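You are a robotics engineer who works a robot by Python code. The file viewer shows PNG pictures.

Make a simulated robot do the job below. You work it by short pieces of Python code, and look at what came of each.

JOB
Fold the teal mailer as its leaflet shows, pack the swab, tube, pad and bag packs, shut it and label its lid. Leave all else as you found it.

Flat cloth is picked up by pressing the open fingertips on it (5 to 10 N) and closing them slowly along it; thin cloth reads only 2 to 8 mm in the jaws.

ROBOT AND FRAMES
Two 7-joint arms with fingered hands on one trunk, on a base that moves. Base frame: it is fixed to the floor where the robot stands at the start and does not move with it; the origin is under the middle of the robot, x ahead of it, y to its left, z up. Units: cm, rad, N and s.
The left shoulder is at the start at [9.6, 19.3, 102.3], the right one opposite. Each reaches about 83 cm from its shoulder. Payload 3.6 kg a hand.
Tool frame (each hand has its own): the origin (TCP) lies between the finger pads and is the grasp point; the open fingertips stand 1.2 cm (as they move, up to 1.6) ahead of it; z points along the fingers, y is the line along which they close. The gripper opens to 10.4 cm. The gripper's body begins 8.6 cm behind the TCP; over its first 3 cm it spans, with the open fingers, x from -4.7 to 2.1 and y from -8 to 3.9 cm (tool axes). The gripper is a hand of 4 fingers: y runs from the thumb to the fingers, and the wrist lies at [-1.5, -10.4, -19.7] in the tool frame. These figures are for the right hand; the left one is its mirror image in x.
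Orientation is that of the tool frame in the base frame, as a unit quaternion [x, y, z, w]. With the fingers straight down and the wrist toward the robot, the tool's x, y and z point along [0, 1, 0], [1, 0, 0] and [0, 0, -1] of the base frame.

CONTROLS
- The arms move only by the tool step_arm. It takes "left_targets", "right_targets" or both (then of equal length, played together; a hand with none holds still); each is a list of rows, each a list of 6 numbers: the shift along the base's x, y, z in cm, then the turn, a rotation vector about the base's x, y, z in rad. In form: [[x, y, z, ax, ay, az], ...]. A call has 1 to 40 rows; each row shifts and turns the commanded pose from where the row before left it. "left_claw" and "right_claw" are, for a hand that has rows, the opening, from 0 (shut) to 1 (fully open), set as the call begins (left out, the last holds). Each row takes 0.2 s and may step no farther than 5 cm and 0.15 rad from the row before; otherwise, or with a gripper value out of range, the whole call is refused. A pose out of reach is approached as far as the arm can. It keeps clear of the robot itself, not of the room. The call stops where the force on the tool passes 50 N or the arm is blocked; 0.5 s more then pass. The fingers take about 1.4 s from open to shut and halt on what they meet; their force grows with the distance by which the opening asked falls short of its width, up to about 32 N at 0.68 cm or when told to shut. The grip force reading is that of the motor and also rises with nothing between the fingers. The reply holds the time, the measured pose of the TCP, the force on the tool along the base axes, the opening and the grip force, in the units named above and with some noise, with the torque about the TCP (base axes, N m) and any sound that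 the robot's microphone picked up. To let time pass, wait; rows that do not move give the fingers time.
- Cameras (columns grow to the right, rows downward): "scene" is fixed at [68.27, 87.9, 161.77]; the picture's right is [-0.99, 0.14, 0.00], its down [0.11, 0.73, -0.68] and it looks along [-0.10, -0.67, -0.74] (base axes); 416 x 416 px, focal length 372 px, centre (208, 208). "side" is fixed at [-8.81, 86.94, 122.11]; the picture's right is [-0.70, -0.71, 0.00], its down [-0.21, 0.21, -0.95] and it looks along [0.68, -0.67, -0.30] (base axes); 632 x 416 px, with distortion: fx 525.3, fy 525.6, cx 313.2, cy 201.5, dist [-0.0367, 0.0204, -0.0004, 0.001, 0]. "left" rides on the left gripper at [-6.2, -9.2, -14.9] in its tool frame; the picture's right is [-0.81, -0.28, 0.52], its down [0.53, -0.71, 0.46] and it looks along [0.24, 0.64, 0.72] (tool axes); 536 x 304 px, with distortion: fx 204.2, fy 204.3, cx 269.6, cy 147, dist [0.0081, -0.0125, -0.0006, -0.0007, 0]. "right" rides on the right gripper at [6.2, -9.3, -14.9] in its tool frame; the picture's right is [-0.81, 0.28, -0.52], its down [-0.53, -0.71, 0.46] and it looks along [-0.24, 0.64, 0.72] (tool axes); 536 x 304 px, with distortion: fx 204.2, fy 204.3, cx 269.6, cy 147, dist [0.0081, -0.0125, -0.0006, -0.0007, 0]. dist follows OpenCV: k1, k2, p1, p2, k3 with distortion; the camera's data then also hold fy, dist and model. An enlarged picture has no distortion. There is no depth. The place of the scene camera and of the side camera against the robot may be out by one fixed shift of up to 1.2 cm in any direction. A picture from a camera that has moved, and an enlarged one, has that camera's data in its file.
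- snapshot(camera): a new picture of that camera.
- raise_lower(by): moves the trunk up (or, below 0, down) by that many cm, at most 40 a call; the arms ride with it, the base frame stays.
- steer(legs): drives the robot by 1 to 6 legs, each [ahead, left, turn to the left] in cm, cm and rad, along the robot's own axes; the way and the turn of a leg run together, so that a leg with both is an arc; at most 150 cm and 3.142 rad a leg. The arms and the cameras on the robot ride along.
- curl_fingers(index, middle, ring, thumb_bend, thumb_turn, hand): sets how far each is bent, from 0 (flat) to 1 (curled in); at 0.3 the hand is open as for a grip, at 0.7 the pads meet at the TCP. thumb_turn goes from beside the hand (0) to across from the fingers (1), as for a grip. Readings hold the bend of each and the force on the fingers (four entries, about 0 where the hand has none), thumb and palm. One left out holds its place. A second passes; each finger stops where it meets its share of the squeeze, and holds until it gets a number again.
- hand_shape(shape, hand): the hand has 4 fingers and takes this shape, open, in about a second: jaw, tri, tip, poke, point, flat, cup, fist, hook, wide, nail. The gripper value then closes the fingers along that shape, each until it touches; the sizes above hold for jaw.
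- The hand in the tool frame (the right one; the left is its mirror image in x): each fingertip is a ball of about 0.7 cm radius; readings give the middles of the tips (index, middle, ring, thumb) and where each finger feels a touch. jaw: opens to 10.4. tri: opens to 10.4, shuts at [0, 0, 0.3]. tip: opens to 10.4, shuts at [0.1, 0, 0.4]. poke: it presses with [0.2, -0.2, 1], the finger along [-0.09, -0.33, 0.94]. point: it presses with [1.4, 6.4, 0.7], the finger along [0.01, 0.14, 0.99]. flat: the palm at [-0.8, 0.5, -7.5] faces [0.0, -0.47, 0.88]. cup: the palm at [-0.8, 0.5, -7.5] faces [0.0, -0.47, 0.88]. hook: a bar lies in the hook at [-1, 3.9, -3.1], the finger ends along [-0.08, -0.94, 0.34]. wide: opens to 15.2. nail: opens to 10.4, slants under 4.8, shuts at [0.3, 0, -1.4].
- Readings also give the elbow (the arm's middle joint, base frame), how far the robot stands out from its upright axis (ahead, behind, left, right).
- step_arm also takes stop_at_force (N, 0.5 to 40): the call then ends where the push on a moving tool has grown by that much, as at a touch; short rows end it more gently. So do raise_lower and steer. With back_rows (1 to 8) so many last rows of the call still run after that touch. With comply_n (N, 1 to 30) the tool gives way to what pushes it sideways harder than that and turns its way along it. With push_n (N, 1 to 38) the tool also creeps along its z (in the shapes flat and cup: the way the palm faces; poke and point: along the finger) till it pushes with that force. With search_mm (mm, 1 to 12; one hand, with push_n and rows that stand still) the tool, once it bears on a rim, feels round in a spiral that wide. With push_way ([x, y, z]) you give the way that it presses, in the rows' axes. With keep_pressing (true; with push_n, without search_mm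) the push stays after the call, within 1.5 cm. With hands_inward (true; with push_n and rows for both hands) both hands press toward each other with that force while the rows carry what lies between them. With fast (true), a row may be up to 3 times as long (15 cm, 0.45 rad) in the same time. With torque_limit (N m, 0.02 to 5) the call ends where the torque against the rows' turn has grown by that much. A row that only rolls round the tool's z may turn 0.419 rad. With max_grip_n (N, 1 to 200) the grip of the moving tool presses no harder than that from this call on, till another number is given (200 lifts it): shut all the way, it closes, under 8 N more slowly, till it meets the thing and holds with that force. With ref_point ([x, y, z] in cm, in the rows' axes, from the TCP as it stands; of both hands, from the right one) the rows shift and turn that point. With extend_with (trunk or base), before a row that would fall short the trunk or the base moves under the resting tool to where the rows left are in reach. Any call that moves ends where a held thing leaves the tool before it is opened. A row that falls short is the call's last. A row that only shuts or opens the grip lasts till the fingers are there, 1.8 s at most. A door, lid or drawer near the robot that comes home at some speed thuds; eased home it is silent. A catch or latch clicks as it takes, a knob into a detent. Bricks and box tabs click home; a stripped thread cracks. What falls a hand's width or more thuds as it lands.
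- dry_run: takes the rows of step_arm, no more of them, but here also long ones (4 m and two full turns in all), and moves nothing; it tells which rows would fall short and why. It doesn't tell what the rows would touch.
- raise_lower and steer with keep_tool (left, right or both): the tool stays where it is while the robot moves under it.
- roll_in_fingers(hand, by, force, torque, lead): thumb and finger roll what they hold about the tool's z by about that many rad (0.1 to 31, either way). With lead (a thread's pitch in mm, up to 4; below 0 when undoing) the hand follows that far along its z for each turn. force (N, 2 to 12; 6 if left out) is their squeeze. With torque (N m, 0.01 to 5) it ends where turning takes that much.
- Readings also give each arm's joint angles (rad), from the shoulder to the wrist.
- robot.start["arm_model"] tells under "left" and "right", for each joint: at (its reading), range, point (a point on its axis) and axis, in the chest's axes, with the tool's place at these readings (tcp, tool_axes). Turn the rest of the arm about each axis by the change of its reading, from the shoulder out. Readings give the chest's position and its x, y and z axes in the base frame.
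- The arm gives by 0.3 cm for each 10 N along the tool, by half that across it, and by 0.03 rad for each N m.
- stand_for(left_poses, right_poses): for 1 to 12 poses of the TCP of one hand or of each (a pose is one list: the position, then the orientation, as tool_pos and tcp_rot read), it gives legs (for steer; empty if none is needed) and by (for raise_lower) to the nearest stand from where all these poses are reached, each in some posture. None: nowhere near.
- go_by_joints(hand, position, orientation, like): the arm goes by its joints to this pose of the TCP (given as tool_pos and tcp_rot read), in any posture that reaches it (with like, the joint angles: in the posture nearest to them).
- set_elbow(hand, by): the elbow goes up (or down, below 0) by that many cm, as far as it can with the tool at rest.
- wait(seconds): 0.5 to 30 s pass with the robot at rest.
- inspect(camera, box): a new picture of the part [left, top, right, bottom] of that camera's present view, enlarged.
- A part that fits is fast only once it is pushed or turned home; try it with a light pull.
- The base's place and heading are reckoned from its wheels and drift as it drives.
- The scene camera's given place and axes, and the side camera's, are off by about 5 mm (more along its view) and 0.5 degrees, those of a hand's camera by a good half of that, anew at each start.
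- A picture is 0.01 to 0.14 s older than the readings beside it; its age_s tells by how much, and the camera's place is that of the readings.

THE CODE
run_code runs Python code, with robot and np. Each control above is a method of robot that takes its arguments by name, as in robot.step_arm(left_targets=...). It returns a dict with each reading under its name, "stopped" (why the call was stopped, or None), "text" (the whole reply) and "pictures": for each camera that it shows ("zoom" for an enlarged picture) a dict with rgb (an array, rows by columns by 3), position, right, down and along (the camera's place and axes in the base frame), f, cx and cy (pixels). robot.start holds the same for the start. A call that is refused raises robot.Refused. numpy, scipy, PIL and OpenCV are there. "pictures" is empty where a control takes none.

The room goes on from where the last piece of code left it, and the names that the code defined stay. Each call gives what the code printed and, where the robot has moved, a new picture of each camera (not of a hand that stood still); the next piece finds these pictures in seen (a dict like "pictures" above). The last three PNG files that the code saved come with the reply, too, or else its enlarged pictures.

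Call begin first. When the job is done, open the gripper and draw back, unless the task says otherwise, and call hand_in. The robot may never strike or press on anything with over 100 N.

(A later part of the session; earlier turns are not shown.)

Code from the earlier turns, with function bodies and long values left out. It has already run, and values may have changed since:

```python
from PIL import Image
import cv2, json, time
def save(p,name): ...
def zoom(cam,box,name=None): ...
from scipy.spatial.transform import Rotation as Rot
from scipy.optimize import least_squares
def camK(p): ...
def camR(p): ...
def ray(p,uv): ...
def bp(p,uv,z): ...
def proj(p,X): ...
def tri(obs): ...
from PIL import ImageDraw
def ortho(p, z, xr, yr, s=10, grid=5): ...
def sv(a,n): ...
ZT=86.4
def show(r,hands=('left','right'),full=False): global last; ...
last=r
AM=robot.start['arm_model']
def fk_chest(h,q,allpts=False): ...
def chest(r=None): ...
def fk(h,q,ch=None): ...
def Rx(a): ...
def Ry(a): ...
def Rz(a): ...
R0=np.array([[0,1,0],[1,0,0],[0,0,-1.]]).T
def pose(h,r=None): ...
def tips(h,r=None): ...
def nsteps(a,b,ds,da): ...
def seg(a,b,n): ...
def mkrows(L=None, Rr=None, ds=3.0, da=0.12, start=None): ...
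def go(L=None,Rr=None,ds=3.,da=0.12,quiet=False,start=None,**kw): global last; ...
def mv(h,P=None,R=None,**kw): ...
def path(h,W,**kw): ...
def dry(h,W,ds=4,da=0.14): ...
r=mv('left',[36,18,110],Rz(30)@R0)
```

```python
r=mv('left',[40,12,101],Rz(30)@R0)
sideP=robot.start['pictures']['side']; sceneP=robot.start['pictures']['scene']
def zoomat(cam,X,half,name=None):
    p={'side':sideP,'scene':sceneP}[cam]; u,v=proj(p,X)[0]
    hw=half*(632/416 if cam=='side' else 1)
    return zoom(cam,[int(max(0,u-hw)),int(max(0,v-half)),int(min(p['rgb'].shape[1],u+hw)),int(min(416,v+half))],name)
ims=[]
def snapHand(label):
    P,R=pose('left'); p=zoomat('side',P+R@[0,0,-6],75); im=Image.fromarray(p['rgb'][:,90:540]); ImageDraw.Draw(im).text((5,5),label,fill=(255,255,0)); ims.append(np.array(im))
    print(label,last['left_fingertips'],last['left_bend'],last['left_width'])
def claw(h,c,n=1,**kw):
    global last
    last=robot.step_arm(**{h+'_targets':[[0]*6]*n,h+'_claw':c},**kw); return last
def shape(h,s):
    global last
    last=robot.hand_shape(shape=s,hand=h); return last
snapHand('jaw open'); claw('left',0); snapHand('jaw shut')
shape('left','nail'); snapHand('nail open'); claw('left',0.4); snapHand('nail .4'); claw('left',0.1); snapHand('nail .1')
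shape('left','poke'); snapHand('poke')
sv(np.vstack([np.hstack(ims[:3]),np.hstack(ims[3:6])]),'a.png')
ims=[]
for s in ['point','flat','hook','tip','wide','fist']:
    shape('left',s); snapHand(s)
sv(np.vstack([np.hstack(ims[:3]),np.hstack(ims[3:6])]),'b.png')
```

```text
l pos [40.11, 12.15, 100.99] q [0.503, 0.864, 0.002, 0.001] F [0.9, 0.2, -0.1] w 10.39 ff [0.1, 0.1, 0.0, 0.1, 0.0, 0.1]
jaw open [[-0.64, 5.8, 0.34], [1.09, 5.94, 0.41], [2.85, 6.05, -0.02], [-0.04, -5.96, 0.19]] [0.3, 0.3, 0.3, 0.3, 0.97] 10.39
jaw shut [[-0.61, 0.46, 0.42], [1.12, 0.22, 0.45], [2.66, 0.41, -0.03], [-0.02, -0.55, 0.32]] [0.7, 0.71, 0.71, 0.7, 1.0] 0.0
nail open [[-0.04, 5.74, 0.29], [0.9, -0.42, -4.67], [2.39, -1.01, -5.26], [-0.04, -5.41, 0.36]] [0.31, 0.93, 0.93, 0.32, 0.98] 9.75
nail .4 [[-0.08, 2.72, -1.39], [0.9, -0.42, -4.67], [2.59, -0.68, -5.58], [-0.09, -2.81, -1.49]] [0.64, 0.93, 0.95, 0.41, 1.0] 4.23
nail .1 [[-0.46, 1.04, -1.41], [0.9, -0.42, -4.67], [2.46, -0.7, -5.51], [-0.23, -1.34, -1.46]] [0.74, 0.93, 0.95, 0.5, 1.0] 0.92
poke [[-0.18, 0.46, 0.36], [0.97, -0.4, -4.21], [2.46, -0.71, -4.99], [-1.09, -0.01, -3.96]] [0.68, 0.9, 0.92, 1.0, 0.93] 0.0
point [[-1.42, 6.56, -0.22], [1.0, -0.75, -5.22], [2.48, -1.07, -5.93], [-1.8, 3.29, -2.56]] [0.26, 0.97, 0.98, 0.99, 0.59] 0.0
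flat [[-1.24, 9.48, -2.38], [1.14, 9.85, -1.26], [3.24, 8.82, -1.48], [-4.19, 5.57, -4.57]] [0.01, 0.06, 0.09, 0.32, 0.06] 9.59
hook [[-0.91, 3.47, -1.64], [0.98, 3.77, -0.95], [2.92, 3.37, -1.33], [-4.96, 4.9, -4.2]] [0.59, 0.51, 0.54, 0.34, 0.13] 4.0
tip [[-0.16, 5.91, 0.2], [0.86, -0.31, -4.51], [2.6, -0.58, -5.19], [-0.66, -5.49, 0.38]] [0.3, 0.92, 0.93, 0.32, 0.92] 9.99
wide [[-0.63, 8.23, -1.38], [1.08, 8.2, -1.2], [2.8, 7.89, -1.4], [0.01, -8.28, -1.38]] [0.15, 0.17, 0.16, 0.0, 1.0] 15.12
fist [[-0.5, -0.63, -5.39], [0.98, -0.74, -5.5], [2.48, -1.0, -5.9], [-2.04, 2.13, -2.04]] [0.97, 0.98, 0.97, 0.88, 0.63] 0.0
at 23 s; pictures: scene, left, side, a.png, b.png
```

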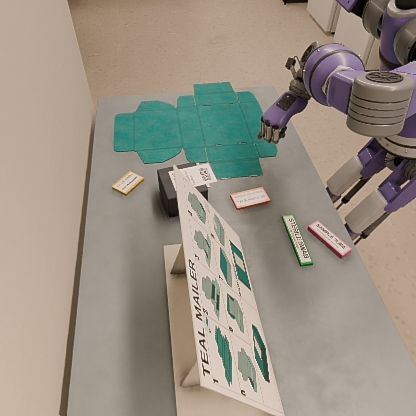

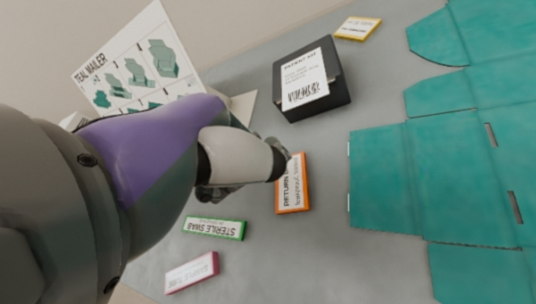

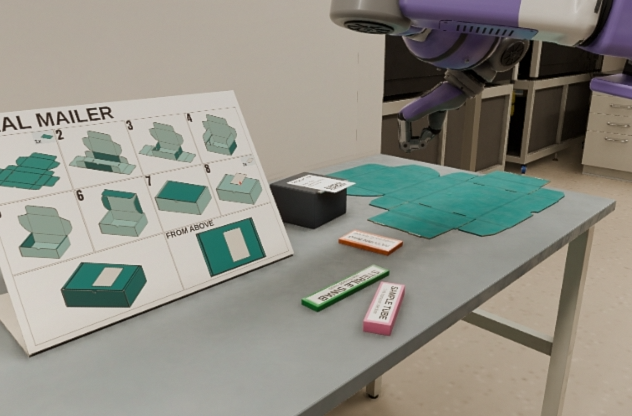

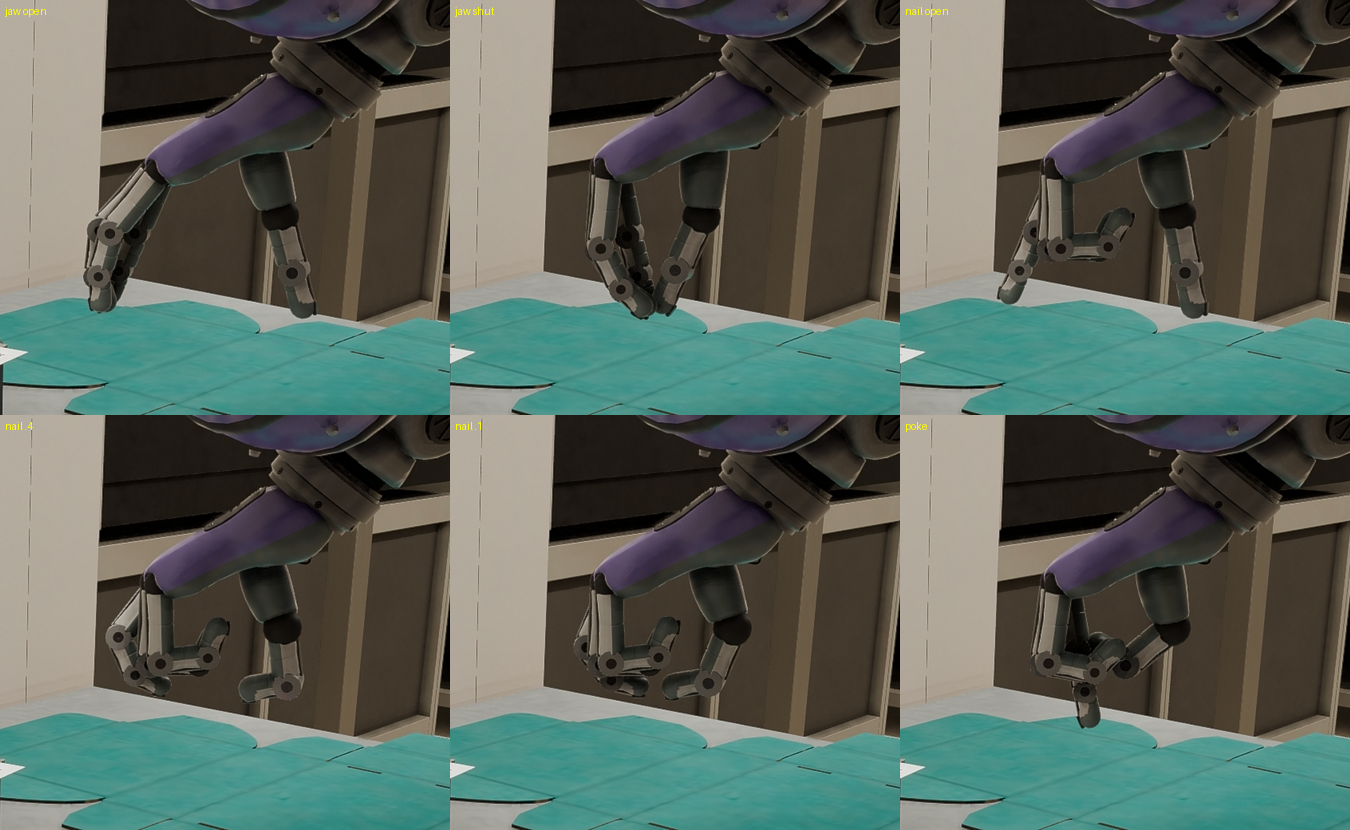

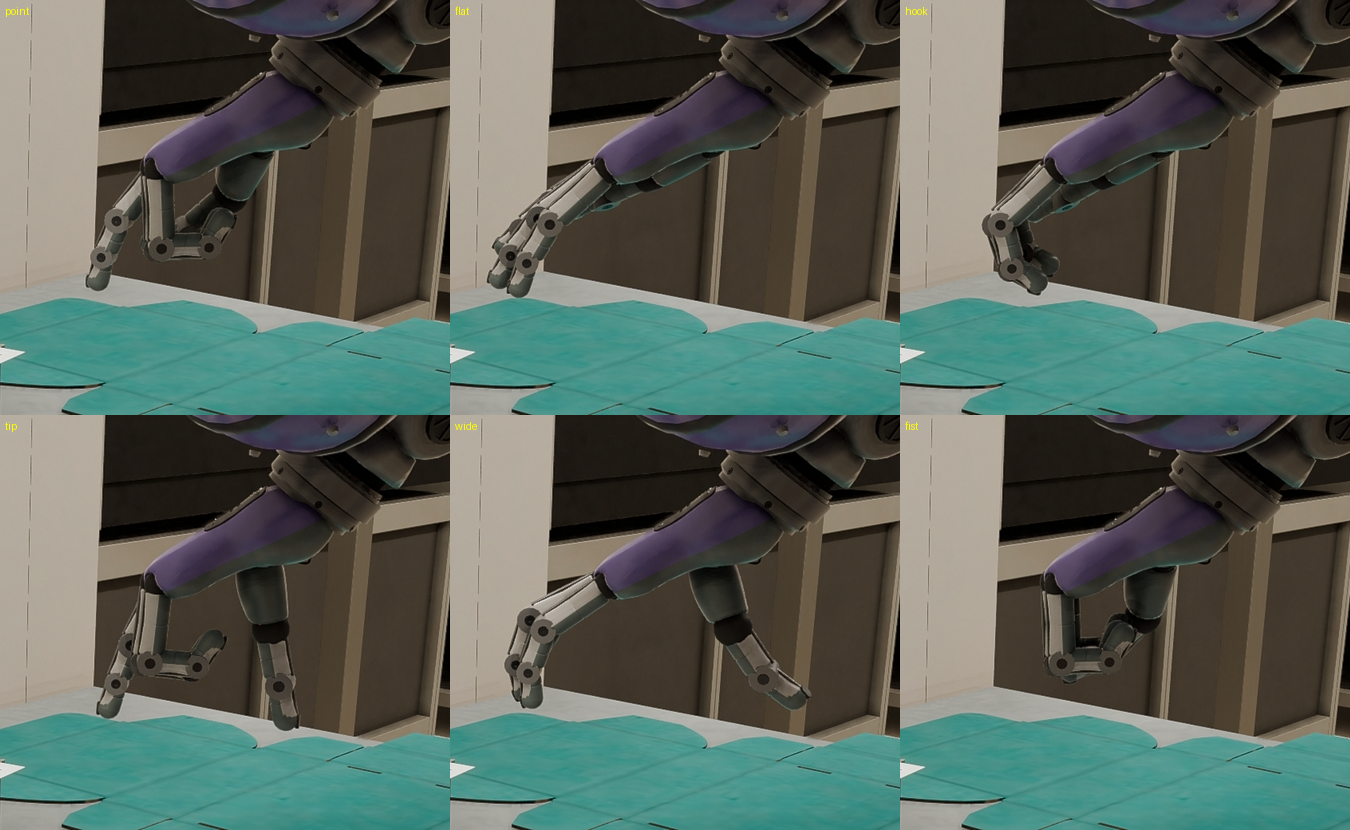

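```python
ims=[]
def snapTips(label):
    P,R=pose('left'); p=zoomat('side',P+R@[0,0,-2],35); im=Image.fromarray(p['rgb']); ImageDraw.Draw(im).text((5,5),label,fill=(255,255,0)); ims.append(np.array(im))
    print(label,last['left_fingertips'],last['left_bend'],last['left_width'])
mv('left',[40,12,96],Rz(35)@R0)
shape('left','nail'); claw('left',0.65); snapTips('nail .65'); claw('left',0.55); snapTips('nail .55'); claw('left',0.46); snapTips('nail .46'); claw('left',0.25); snapTips('nail .25')
sv(np.vstack([np.hstack(ims[:2]),np.hstack(ims[2:4])]),'a.png')
def curl(h,**kw):
    global last
    last=robot.curl_fingers(hand=h,**kw); return last
shape('left','jaw')
for b in [0,.15,.3,.45,.6,.7,.8,.9,1.]:
    curl('left',index=b,middle=b,ring=b,thumb_bend=0.0,thumb_turn=1); print(b,last['left_fingertips'],last['left_bend'])
curl('left',index=0,middle=0,ring=0)
for b in [.15,.3,.45,.6,.7,.8,.9,1.]:
    curl('left',thumb_bend=b,thumb_turn=1); print('th',b,last['left_fingertips'][3],last['left_bend'])
for b in [.75,.5,.25,0]:
    curl('left',thumb_bend=0.3,thumb_turn=b); print('tt',b,last['left_fingertips'][3],last['left_bend'])
shape('left','jaw');
```

```text
l pos [40.03, 12.07, 95.95] q [0.459, 0.888, 0.001, -0.002] F [0.2, -0.4, 0.6] w 0.0 ff [0.0, 0.0, 0.0, 0.0, 0.0, 0.0]
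nail .65 [[0.02, 3.82, 0.12], [0.86, -0.22, -4.64], [2.53, -0.66, -5.51], [-0.09, -4.11, 0.07]] [0.46, 0.93, 0.95, 0.44, 1.0] 6.87
nail .55 [[-0.2, 1.78, -0.78], [0.87, -0.39, -4.89], [2.51, -0.71, -5.76], [-0.12, -1.85, -0.72]] [0.71, 0.95, 0.97, 0.52, 1.0] 1.09
nail .46 [[-0.11, 3.1, -1.46], [0.9, -0.41, -4.76], [2.55, -0.74, -5.54], [-0.09, -3.05, -1.34]] [0.61, 0.93, 0.95, 0.39, 1.0] 4.81
nail .25 [[-0.23, 2.05, -1.33], [0.9, -0.41, -4.76], [2.5, -0.61, -5.53], [-0.25, -2.03, -1.57]] [0.71, 0.93, 0.95, 0.5, 1.0] 2.51
0 [[-0.92, 7.11, -0.41], [1.13, 10.46, -1.83], [3.3, 9.9, -2.39], [-0.25, -7.75, -0.79]] [0.19, 0.02, 0.0, 0.07, 0.99]
0.15 [[-0.91, 7.75, -0.74], [1.1, 8.43, -0.26], [3.07, 8.03, -0.95], [-0.25, -7.75, -0.79]] [0.16, 0.15, 0.15, 0.01, 1.0]
0.3 [[-0.66, 5.86, 0.3], [1.06, 5.95, 0.41], [2.74, 5.92, -0.05], [-0.25, -7.75, -0.79]] [0.3, 0.3, 0.3, 0.0, 1.0]
0.45 [[-0.62, 4.17, 0.55], [1.15, 4.0, 0.43], [2.87, 4.0, 0.06], [-0.25, -7.75, -0.7]] [0.44, 0.45, 0.45, 0.0, 1.0]
0.6 [[-0.6, 1.89, 0.41], [1.09, 1.94, 0.38], [2.76, 2.12, -0.04], [-0.25, -7.75, -0.7]] [0.6, 0.6, 0.6, 0.0, 1.0]
0.7 [[-0.5, 0.67, 0.4], [1.05, 0.71, 0.41], [2.82, 0.8, -0.03], [-0.25, -7.75, -0.7]] [0.7, 0.7, 0.7, 0.0, 1.0]
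0.8 [[-0.49, -1.07, -1.23], [1.06, -0.95, -1.58], [2.54, -1.14, -2.01], [-0.25, -7.75, -0.7]] [0.79, 0.8, 0.8, 0.0, 1.0]
0.9 [[-0.43, -1.71, -3.55], [0.92, -1.45, -3.94], [2.37, -1.67, -4.32], [-0.25, -7.75, -0.7]] [0.88, 0.9, 0.9, 0.0, 1.0]
1.0 [[-0.47, -0.77, -5.6], [0.85, -0.69, -5.71], [2.48, -0.97, -6.17], [-0.25, -7.75, -0.7]] [0.98, 1.0, 1.0, 0.0, 1.0]
th 0.15 [-0.13, -7.08, -0.26] [0.28, 0.23, 0.28, 0.19, 0.96]
th 0.3 [-0.01, -6.06, 0.15] [0.06, 0.07, 0.09, 0.31, 0.99]
th 0.45 [0.06, -4.97, 0.36] [0.0, 0.0, 0.0, 0.32, 1.0]
th 0.6 [0.25, -3.41, 0.52] [0.0, 0.0, 0.0, 0.32, 1.0]
th 0.7 [0.11, -1.32, 0.5] [0.0, 0.0, 0.0, 0.32, 1.0]
th 0.8 [-0.07, -0.18, 0.2] [0.0, 0.0, 0.0, 0.79, 0.88]
th 0.9 [-1.81, 2.46, -1.84] [0.0, 0.0, 0.0, 1.0, 0.64]
th 1.0 [-3.18, 3.83, -3.98] [0.0, 0.0, 0.0, 1.0, 0.15]
tt 0.75 [-7.58, -5.34, -2.56] [0.0, 0.0, 0.0, 0.28, 0.4]
tt 0.5 [-7.21, -5.58, -2.13] [0.0, 0.0, 0.0, 0.31, 0.49]
tt 0.25 [-9.61, -4.42, -4.84] [0.0, 0.0, 0.0, 0.36, 0.25]
tt 0 [-10.73, -2.77, -7.93] [0.0, 0.0, 0.0, 0.31, 0.02]
at 57 s; pictures: scene, left, side, a.png
```

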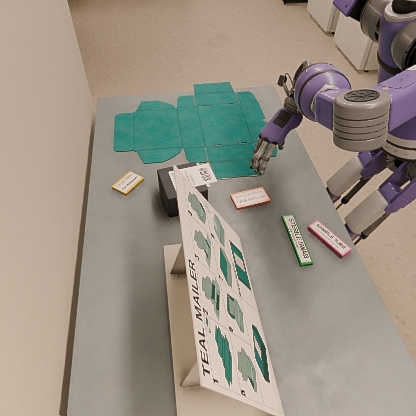

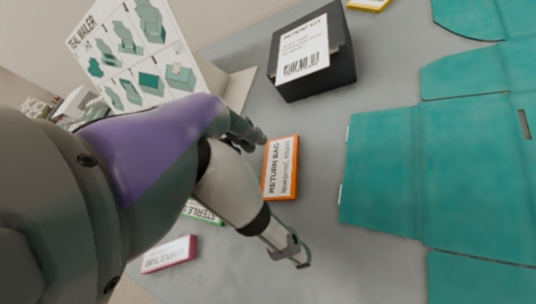

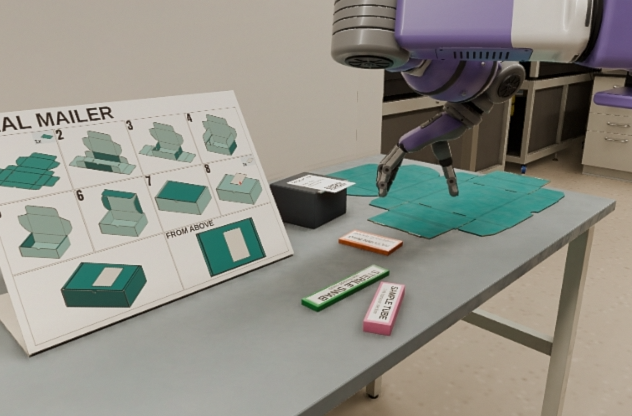

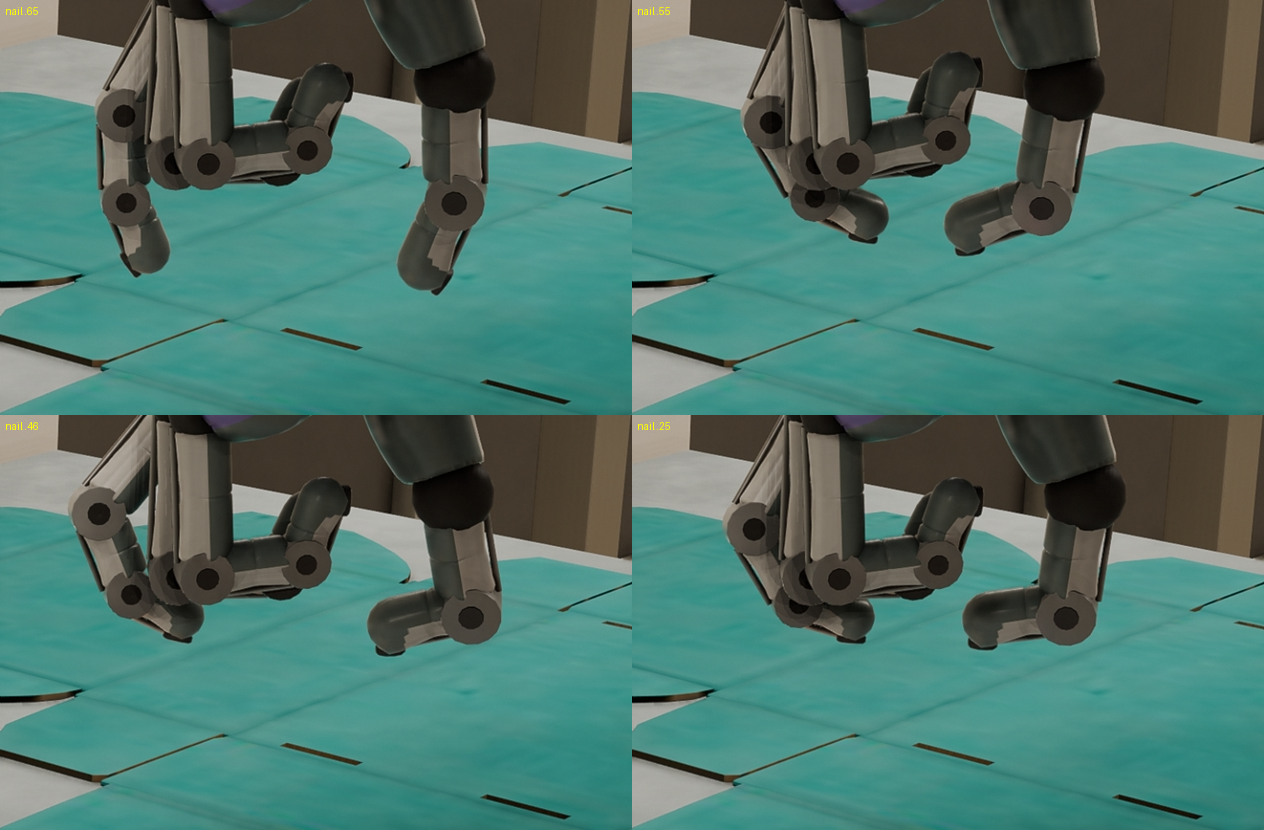

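```python
go(L=[([44,20,108],Rz(0)@R0)],Rr=[([44,-22,108],R0)])
r=robot.steer(legs=[[0,-20,0]]); show(r,full=True); print(r['robot x, y, heading'],r['chest position'],r['stands out'])
```

```text
l pos [44.01, 20.02, 108.27] q [0.706, 0.708, 0.0, 0.0] F [0.8, -0.1, 0.3] w 10.33 ff [0.0, 0.1, 0.0, 0.0, 0.0, 0.1]
r pos [44.07, -22.17, 107.88] q [0.707, 0.707, 0.002, 0.0] F [-0.4, -0.7, -0.3] w 10.37 ff [0.1, 0.0, 0.0, 0.1, 0.0, 0.0]
l pos [44.06, 0.06, 108.26] q [0.704, 0.71, 0.0, -0.001] F [0.0, -0.4, 0.0] w 10.33 ff [0.0, 0.0, 0.0, 0.0, 0.1, 0.0]
   tips [[-0.65, 5.75, 0.31], [1.09, 5.96, 0.48], [2.73, 6.03, 0.02], [0.06, -5.95, 0.1]] bend [0.3, 0.3, 0.3, 0.3, 0.97] J [2.327, 1.166, -1.784, 2.349, 1.154, -1.326, 1.251] elb [19.49, 26.68, 127.75]
r pos [44.37, -42.11, 107.79] q [0.706, 0.708, 0.002, 0.0] F [0.2, 0.1, 0.6] w 10.37 ff [0.1, 0.0, 0.1, 0.1, 0.1, 0.0]
   tips [[0.66, 5.79, 0.29], [-1.15, 5.91, 0.46], [-2.84, 5.82, 0.0], [-0.06, -5.9, 0.23]] bend [0.3, 0.3, 0.3, 0.3, 0.97] J [-0.077, 2.189, 0.449, 2.337, 1.21, -0.864, 1.368] elb [16.56, -63.74, 138.48]
[0.28, -19.88, 0.001] [3.75, -20.14, 123.64] [51.8, 26.0, 53.1, 51.8]
at 62 s; pictures: scene, right, left, side
```

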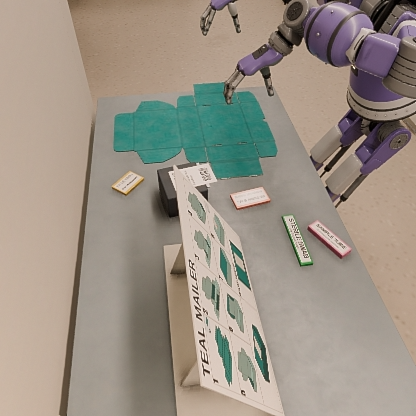

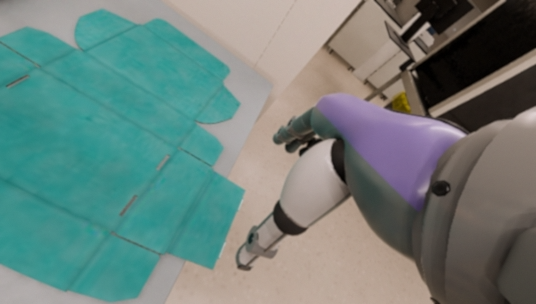

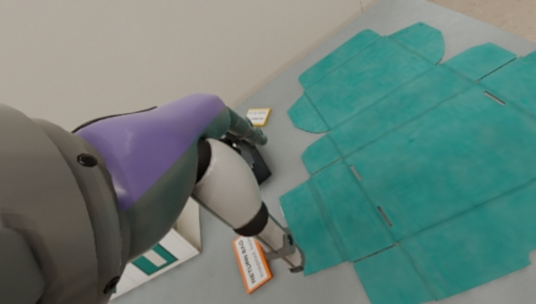

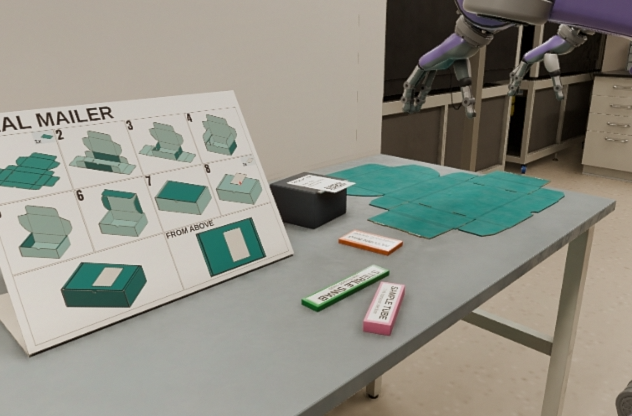

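```python
cl=seen['left']; cr=seen['right']
sv(ortho(cl,ZT,(28,88),(-40,14),18),'a.png'); sv(ortho(cr,ZT,(28,88),(-50,0),18),'b.png')
```

```text
at 62 s; pictures: a.png, b.png
```

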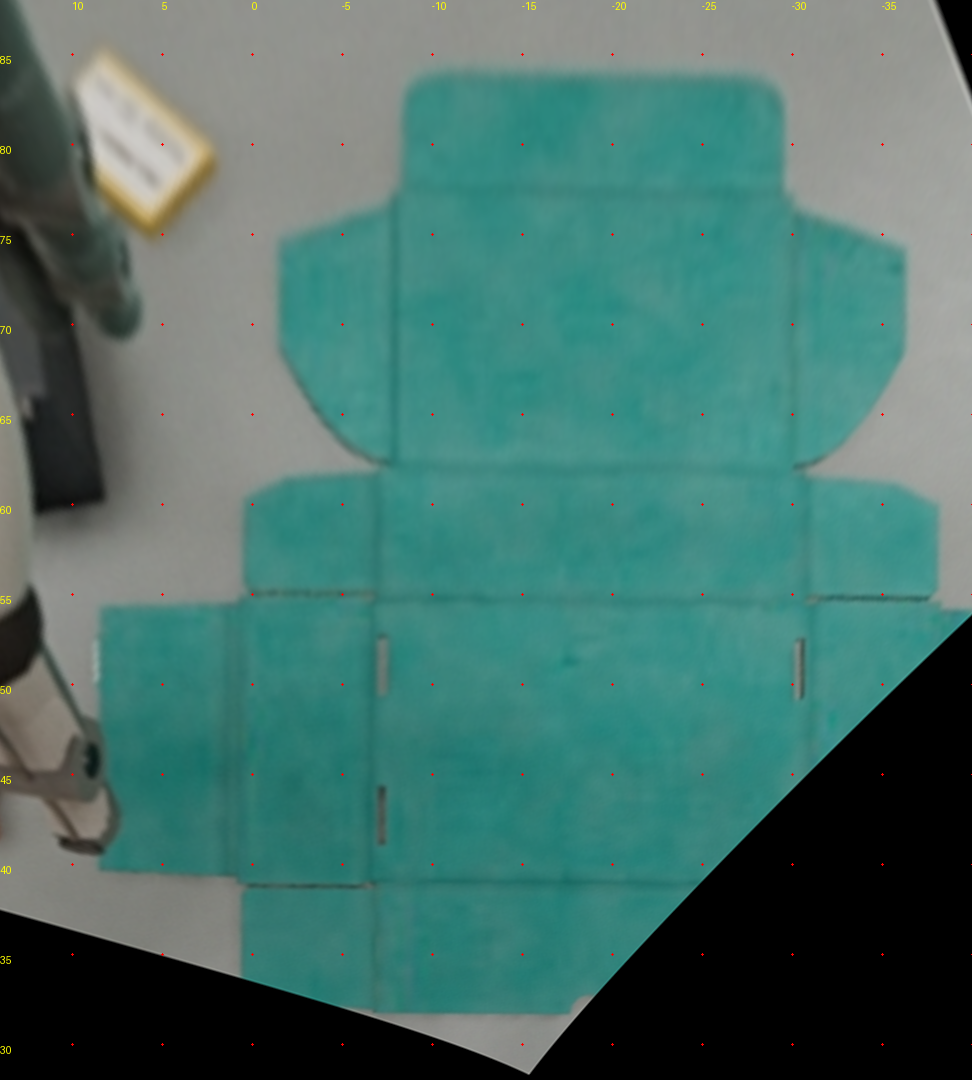

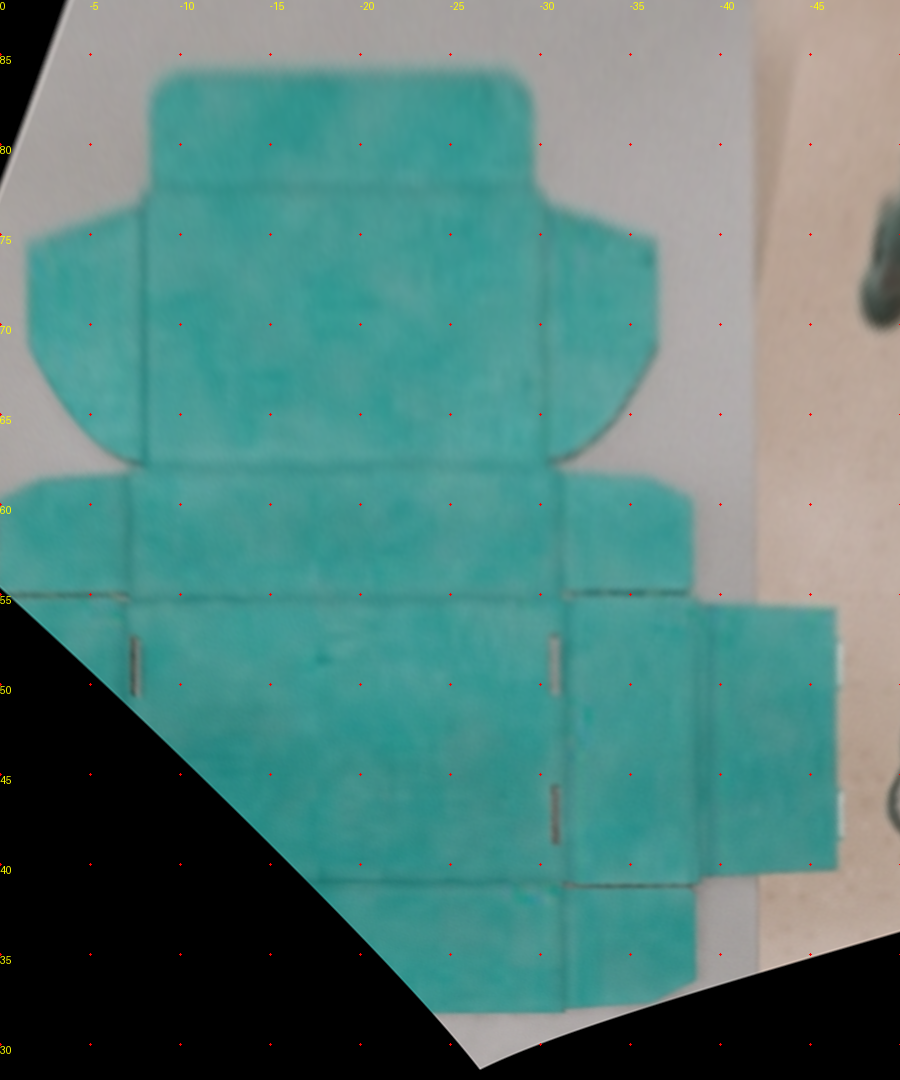

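```python
A_=7.85;B_=12.4;H_=7.3;TH=0.28
# flat outlines (u forward, v left), hinge: point, axis (positive angle folds up)
PAN={}
def addp(n,par,pt,ax,poly): PAN[n]=dict(par=par,pt=np.array(list(pt)+[0.]),ax=np.array(list(ax)+[0.]),poly=np.array([list(p)+[0.] for p in poly]))
addp('floor',None,(0,0),(1,0),[(-A_,-B_),(A_,-B_),(A_,B_),(-A_,B_)])
addp('F','floor',(-A_,0),(0,1),[(-A_,-12.1),(-A_-H_,-12.1),(-A_-H_,12.1),(-A_,12.1)])
addp('B','floor',(A_,0),(0,-1),[(A_,-12.1),(A_+H_,-12.1),(A_+H_,12.1),(A_,12.1)])
addp('lid','B',(15.2,0),(0,-1),[(15.2,-11.2),(30.6,-11.2),(30.6,11.2),(15.2,11.2)])
addp('T','lid',(30.6,0),(0,-1),[(30.6,-10.7),(35.6,-10.7),(36.7,-10.2),(37.1,-9.1),(37.1,9.1),(36.7,10.2),(35.6,10.7),(30.6,10.7)])
for s,n in ((1,'l'),(-1,'r')):
    m=lambda P:[(u,s*v) for u,v in P]
    addp('eF'+n,'F',(0,s*12.1),(s,0),m([(-8.15,12.1),(-8.15,19.4),(-13.4,19.4),(-14.6,17.2),(-15.0,12.1)]))
    addp('eB'+n,'B',(0,s*12.1),(s,0),m([(8.15,12.1),(8.15,19.4),(13.4,19.4),(14.6,17.2),(15.0,12.1)]))
    addp('S'+n,'floor',(0,s*B_),(s,0),m([(-7.95,B_),(-7.95,19.8),(7.95,19.8),(7.95,B_)]))
    addp('P'+n,'S'+n,(0,s*19.8),(s,0),m([(-7.6,19.8),(-7.6,20.5),(7.6,20.5),(7.6,19.8)]))
    addp('I'+n,'P'+n,(0,s*20.5),(s,0),m([(-7.55,20.5),(-7.3,27.5),(7.3,27.5),(7.55,20.5)]))
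    addp('D'+n,'lid',(0,s*11.2),(s,0),m([(15.2,11.2),(15.7,12.7),(17,14.3),(19,15.9),(21.7,17.55),(27.8,17.55),(29.7,11.2)]))
def panelT(n,ang,bx):
    if n=='floor': return Rz(bx[2]),np.array([bx[0],bx[1],ZT])
    p=PAN[n]; R,t=panelT(p['par'],ang,bx); Ri=Rot.from_rotvec(p['ax']*np.radians(ang.get(n,0))).as_matrix()
    return R@Ri, R@(p['pt']-Ri@p['pt'])+t
def ppt(n,uv,ang=None,bx=None,w=0):
    R,t=panelT(n,ANG if ang is None else ang,BX if bx is None else bx); return R@np.array([uv[0],uv[1],w])+t
def overlay(p,ang=None,bx=None,sc=1,names=None):
    ang=ANG if ang is None else ang; bx=BX if bx is None else bx
    im=cv2.resize(p['rgb'],None,fx=sc,fy=sc,interpolation=cv2.INTER_CUBIC).copy()
    for n,pn in PAN.items():
        if names and n not in names: continue
        R,t=panelT(n,ang,bx); X=pn['poly']@R.T+t
        Xs=np.vstack([np.linspace(X[i],X[(i+1)%len(X)],6) for i in range(len(X))])
        Xc=(Xs-p['position'])@camR(p).T
        ok=(Xc[:,2]>1)&((Xc[:,0]**2+Xc[:,1]**2)<3.2*Xc[:,2]**2)
        uv=(proj(p,Xs)+.5)*sc-.5
        for i in range(len(uv)-1):
            if ok[i] and ok[i+1]: cv2.line(im,tuple(int(x) for x in np.round(uv[i]*16)),tuple(int(x) for x in np.round(uv[i+1]*16)),(255,40,40),1,cv2.LINE_AA,4)
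    return im
BX=[46.9,-19.1,0.]; ANG={}
zs=zoomat('scene',[55,-19,86],90); zd=zoomat('side',[52,-16,86],75)
sv(overlay(zs,sc=2),'a.png'); sv(overlay(zd,sc=2),'b.png'); sv(np.vstack([overlay(cl,sc=1.6),overlay(cr,sc=1.6)]),'c.png')
```

```text
at 62 s; pictures: a.png, b.png, c.png
```

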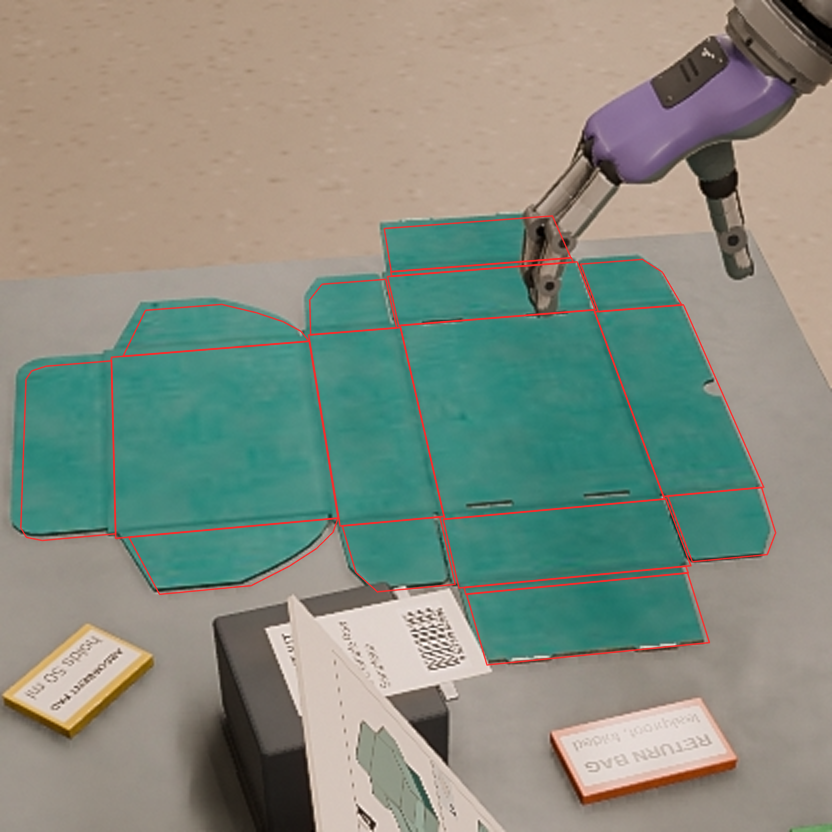

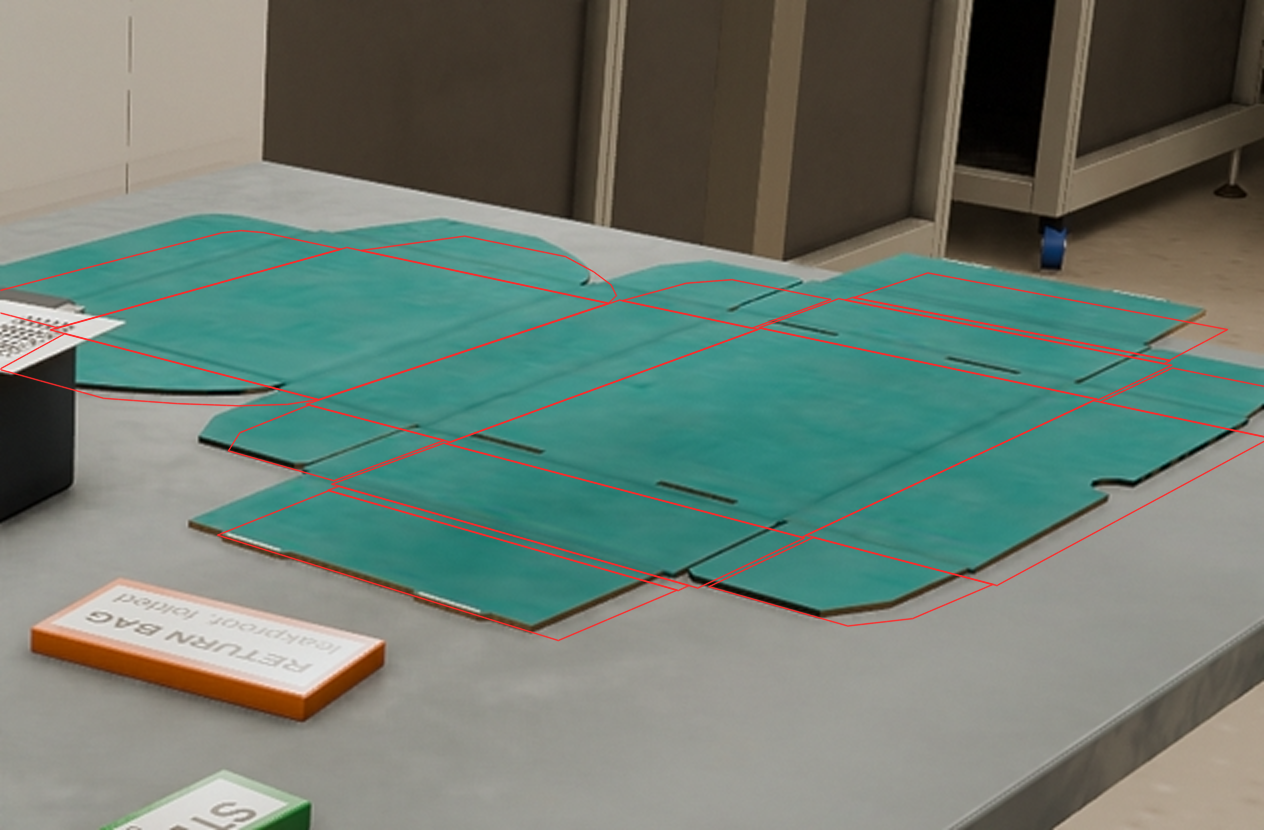

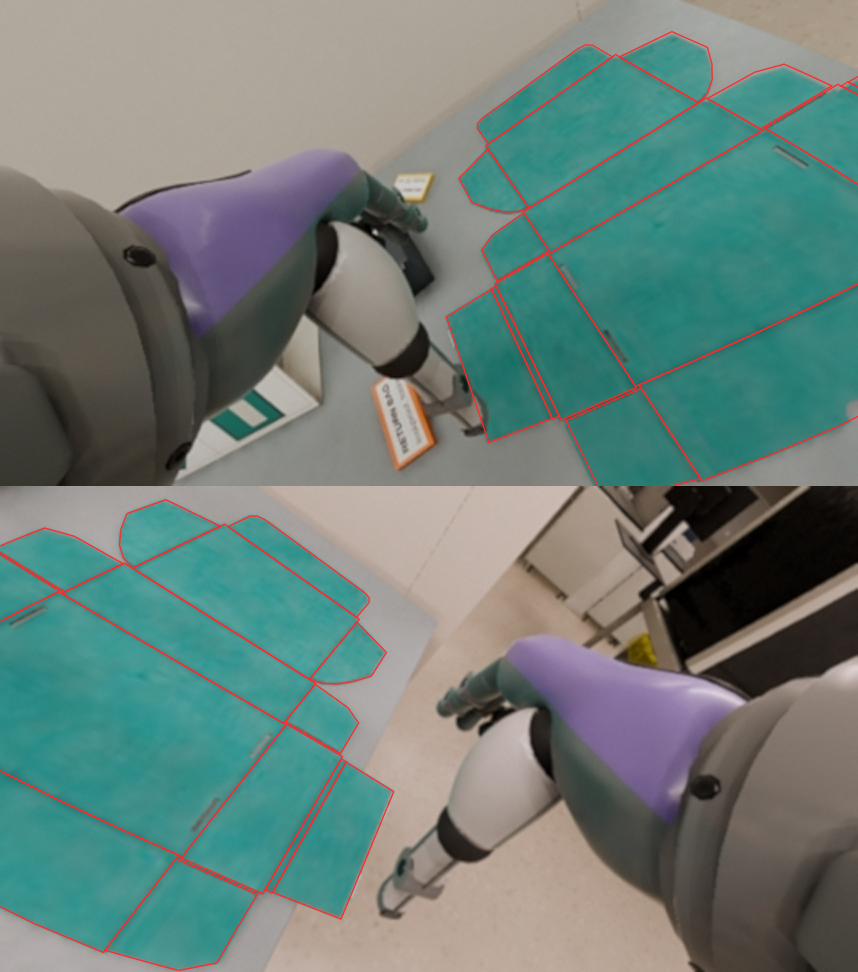

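```python
CAL={}
def fixcam(p,x):
    q=dict(p); Rm=Rot.from_rotvec(x[3:]).as_matrix()
    q['position']=np.array(p['position'])+x[:3]
    for k in ('right','down','along'): q[k]=Rm@np.array(p[k])
    return q
def calib(p,X,uv):
    def res(x): return np.r_[(proj(fixcam(p,x),X)-uv).ravel()/0.8, x[:3]/1.0, x[3:]/0.009]
    s=least_squares(res,np.zeros(6)); print(s.x,np.abs(s.fun[:-6]).max()); return s.x
d1=[((7.3,27.5),(487,660)),((-7.3,27.5),(705,640)),((7.3,-27.5),(380,223)),((27.8,17.55),(157,588)),((27.8,-17.55),(140,303)),((4.2,11.7),(489,504)),((-4.2,11.7),(607,494)),((4.2,-11.7),(443,322))]
d2=[((7.3,27.5),(189,522)),((-7.3,27.5),(533,625)),((7.3,-27.5),(905,255)),((-7.3,-27.5),(1204,309)),((27.8,-17.55),(441,218)),((4.2,11.7),(508,443)),((-4.2,11.7),(697,492)),((4.2,-11.7),(803,327)),((-4.2,-11.7),(983,365))]
for nm,p,d in (('scene',zs,d1),('side',zd,d2)):
    CAL[nm]=calib(p,np.array([ppt('floor',a) for a,b in d]),(np.array([b for a,b in d])+.5)/2-.5)
_zoom=zoom
def zoom(cam,box,name=None):
    p=robot.inspect(camera=cam,box=box)['pictures']['zoom']
    if cam in CAL: p=fixcam(p,CAL[cam])
    if name: save(p,name)
    return p
def snap(cam):
    p=robot.snapshot(camera=cam)['pictures'][cam]
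    return fixcam(p,CAL[cam]) if cam in CAL else p
def look(X=None,hs=50,hd=50,ov=False,name='a.png',sc=1):
    global ZS,ZD
    X=[BX[0]+3,BX[1],ZT+4] if X is None else X
    ZS=zoomat('scene',X,hs); ZD=zoomat('side',X,hd)
    a,b=[(overlay(p,sc=sc) if ov else cv2.resize(p['rgb'],None,fx=sc,fy=sc,interpolation=cv2.INTER_CUBIC)) for p in (ZS,ZD)]
    hh=min(a.shape[0],b.shape[0]); sv(np.hstack([a[:hh],b[:hh]]),name)
RL=Rz(-70)@R0
print(dry('left',[([49,-10,92],RL)]))
go(L=[([49,-10,92],RL)],Rr=[([40,-42,104],R0)],left_claw=0.8)
r=mv('left',[49,-10,86.5],ds=0.5,stop_at_force=3); show(r,['left'],True); print(tips('left'))
look(ov=True)
```

```text
[ 0.89 -0.02  0.3   0.01  0.01 -0.  ] 1.8368134559137417
[ 0.1  -0.88 -0.19  0.01  0.   -0.01] 0.9449934395252946
every row is in reach
left fingertips at the last pose, as now bent (base frame): [[50.4, -15.5, 91.7], [52.0, -15.0, 91.6], [53.5, -14.6, 92.0], [46.9, -4.2, 91.9]]
l pos [48.97, -9.83, 91.97] q [0.985, 0.173, -0.002, -0.002] F [0.1, 0.1, -0.1] w 8.47 ff [0.1, 0.1, 0.0, 0.0, 0.1, 0.0]
r pos [39.94, -41.79, 104.17] q [0.706, 0.708, 0.002, 0.002] F [1.1, -0.3, 0.2] w 10.37 ff [0.0, 0.1, 0.1, 0.0, 0.0, 0.0]
STOPPED: stopped in row 11 (left hand): the force on the tool changed by as much as was asked; the commanded pose now lies on the row's line, as far along as the tool got
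l pos [48.92, -10.11, 87.6] q [0.985, 0.174, -0.001, -0.001] F [0.0, -0.7, 1.1] w 8.48 ff [0.0, 0.9, 0.0, 0.1, 0.0, 0.1]
  >> left_touch: [-, [0.74, 4.96, 1.24], -, -]
STOPPED: stopped in row 11 (left hand): the force on the tool changed by as much as was asked; the commanded pose now lies on the row's line, as far along as the tool got
l pos [48.92, -10.11, 87.6] q [0.985, 0.174, -0.001, -0.001] F [0.0, -0.7, 1.1] w 8.48 ff [0.0, 0.9, 0.0, 0.1, 0.0, 0.1]
   tips [[-0.53, 4.8, 0.53], [1.08, 4.88, 0.38], [2.71, 4.93, -0.02], [-0.07, -4.95, 0.25]] bend [0.38, 0.38, 0.38, 0.37, 0.98] J [1.829, 0.796, -1.899, 1.693, 1.737, -0.564, -0.497] elb [28.76, 19.79, 118.74]
  >> left_touch: [-, [0.74, 4.96, 1.24], -, -]
[[ 50.07 -14.8   87.06]
 [ 51.61 -14.32  87.21]
 [ 53.16 -13.81  87.6 ]
 [ 47.16  -5.48  87.36]]
at 67 s; pictures: scene, right, left, side, a.png
```

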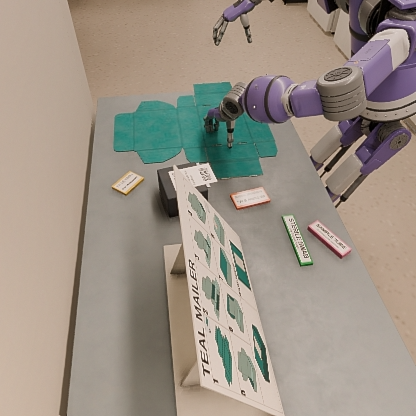

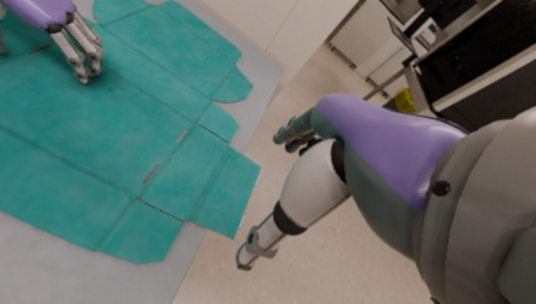

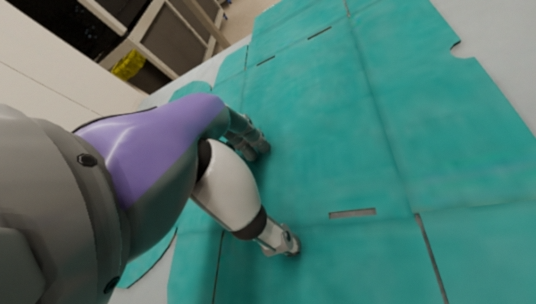

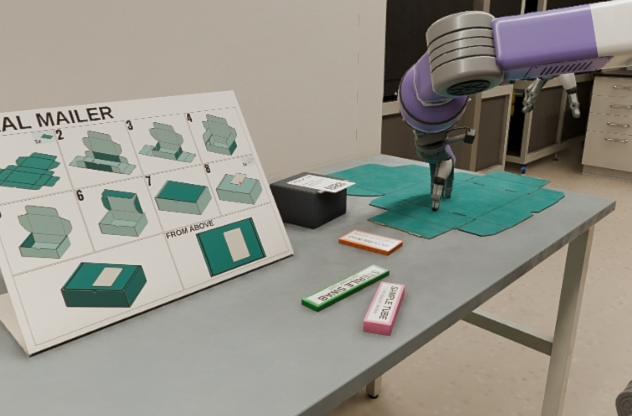

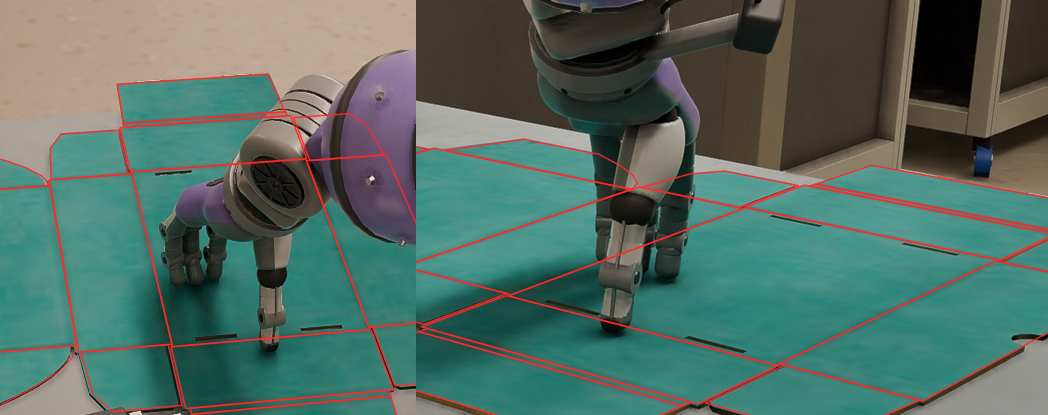

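```python
ZT=86.36; ZTAB=86.08
def wait(s=0.5):
    global last
    last=robot.wait(seconds=s); return last
def step(h,rows,**kw):
    global last
    last=robot.step_arm(**{h+'_targets':[[float(x) for x in r] for r in rows]},**kw); return last
r=step('left',[[0]*6]*6,push_n=10,keep_pressing=True); show(r,['left'],True)
shape('right','nail'); 
mv('right',[33,-26,93],R0,right_claw=0.46); claw('right',0.46,4); show(last,['right'],True)
curl('right',index=0.0,middle=0.0,ring=0.0); wait(1); show(last,full=True)
look([38,-22,90],40,40)
```

```text
l pos [48.99, -10.24, 87.43] q [0.985, 0.173, 0.004, 0.006] F [-1.3, 0.5, 9.4] w 8.38 ff [0.0, 8.0, 0.0, 0.0, 1.9, 0.0]
   tips [[-0.53, 4.8, 0.53], [1.15, 4.81, 0.41], [2.71, 4.93, -0.02], [-0.07, -4.95, 0.25]] bend [0.38, 0.39, 0.38, 0.38, 0.98] J [1.819, 0.796, -1.892, 1.689, 1.74, -0.553, -0.51] elb [28.93, 19.9, 118.65]
  >> left_touch: [-, [0.86, 4.9, 1.17], -, [-0.32, -5.49, 1.08]]
r pos [39.95, -41.58, 104.11] q [0.705, 0.709, 0.002, 0.003] F [0.2, -0.2, 0.3] w 6.68 ff [0.0, 0.0, 0.0, 0.1, 0.1, 0.0]
  >> left_touch: [-, [0.83, 4.84, 1.24], -, [-0.32, -5.56, 1.08]]
  >> right hand out of reach, approached as far as the arm can: row 1 (row 1: joint 4 at its end (1 is at the shoulder); short by 2.7 cm and 0.0 rad)
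r pos [39.98, -41.54, 104.12] q [0.705, 0.709, 0.003, 0.002] F [0.3, 0.1, -0.2] w 4.79 ff [0.1, 0.0, 0.0, 0.0, 0.0, 0.0]
   tips [[0.11, 3.11, -1.4], [-0.89, -0.37, -4.67], [-2.52, -0.7, -5.47], [0.1, -3.19, -1.42]] bend [0.6, 0.93, 0.95, 0.38, 1.0] J [-0.115, 2.098, 0.396, 2.512, 0.981, -0.949, 1.538] elb [16.2, -65.68, 136.41]
  >> left_touch: [[-1.04, 4.77, 1.19], [0.86, 4.67, 1.22], -, [-0.4, -4.8, 1.15]]
l pos [48.98, -10.11, 87.45] q [0.985, 0.175, 0.002, 0.004] F [-0.9, 0.5, 9.5] w 8.05 ff [0.0, 5.9, 0.0, 0.0, 3.4, 0.0]
   tips [[-0.64, 4.8, 0.41], [1.16, 4.59, 0.4], [2.71, 4.93, -0.02], [-0.04, -4.69, 0.3]] bend [0.39, 0.41, 0.38, 0.39, 0.99] J [1.822, 0.794, -1.892, 1.688, 1.735, -0.559, -0.501] elb [28.95, 19.91, 118.78]
r pos [39.95, -41.67, 104.14] q [0.705, 0.709, 0.003, 0.002] F [-0.6, 0.2, 0.3] w 10.54 ff [0.0, 0.1, 0.1, 0.0, 0.0, 0.0]
   tips [[1.13, 8.8, -1.86], [-0.98, 6.85, -0.66], [-3.03, 5.94, -1.22], [0.1, -3.19, -1.42]] bend [0.09, 0.25, 0.32, 0.38, 1.0] J [-0.117, 2.1, 0.398, 2.512, 0.981, -0.949, 1.538] elb [15.8, -65.65, 135.83]
  >> left_touch: [-, [0.93, 4.47, 1.24], -, [-0.26, -5.26, 1.13]]
at 74 s; pictures: scene, left, side, a.png
```

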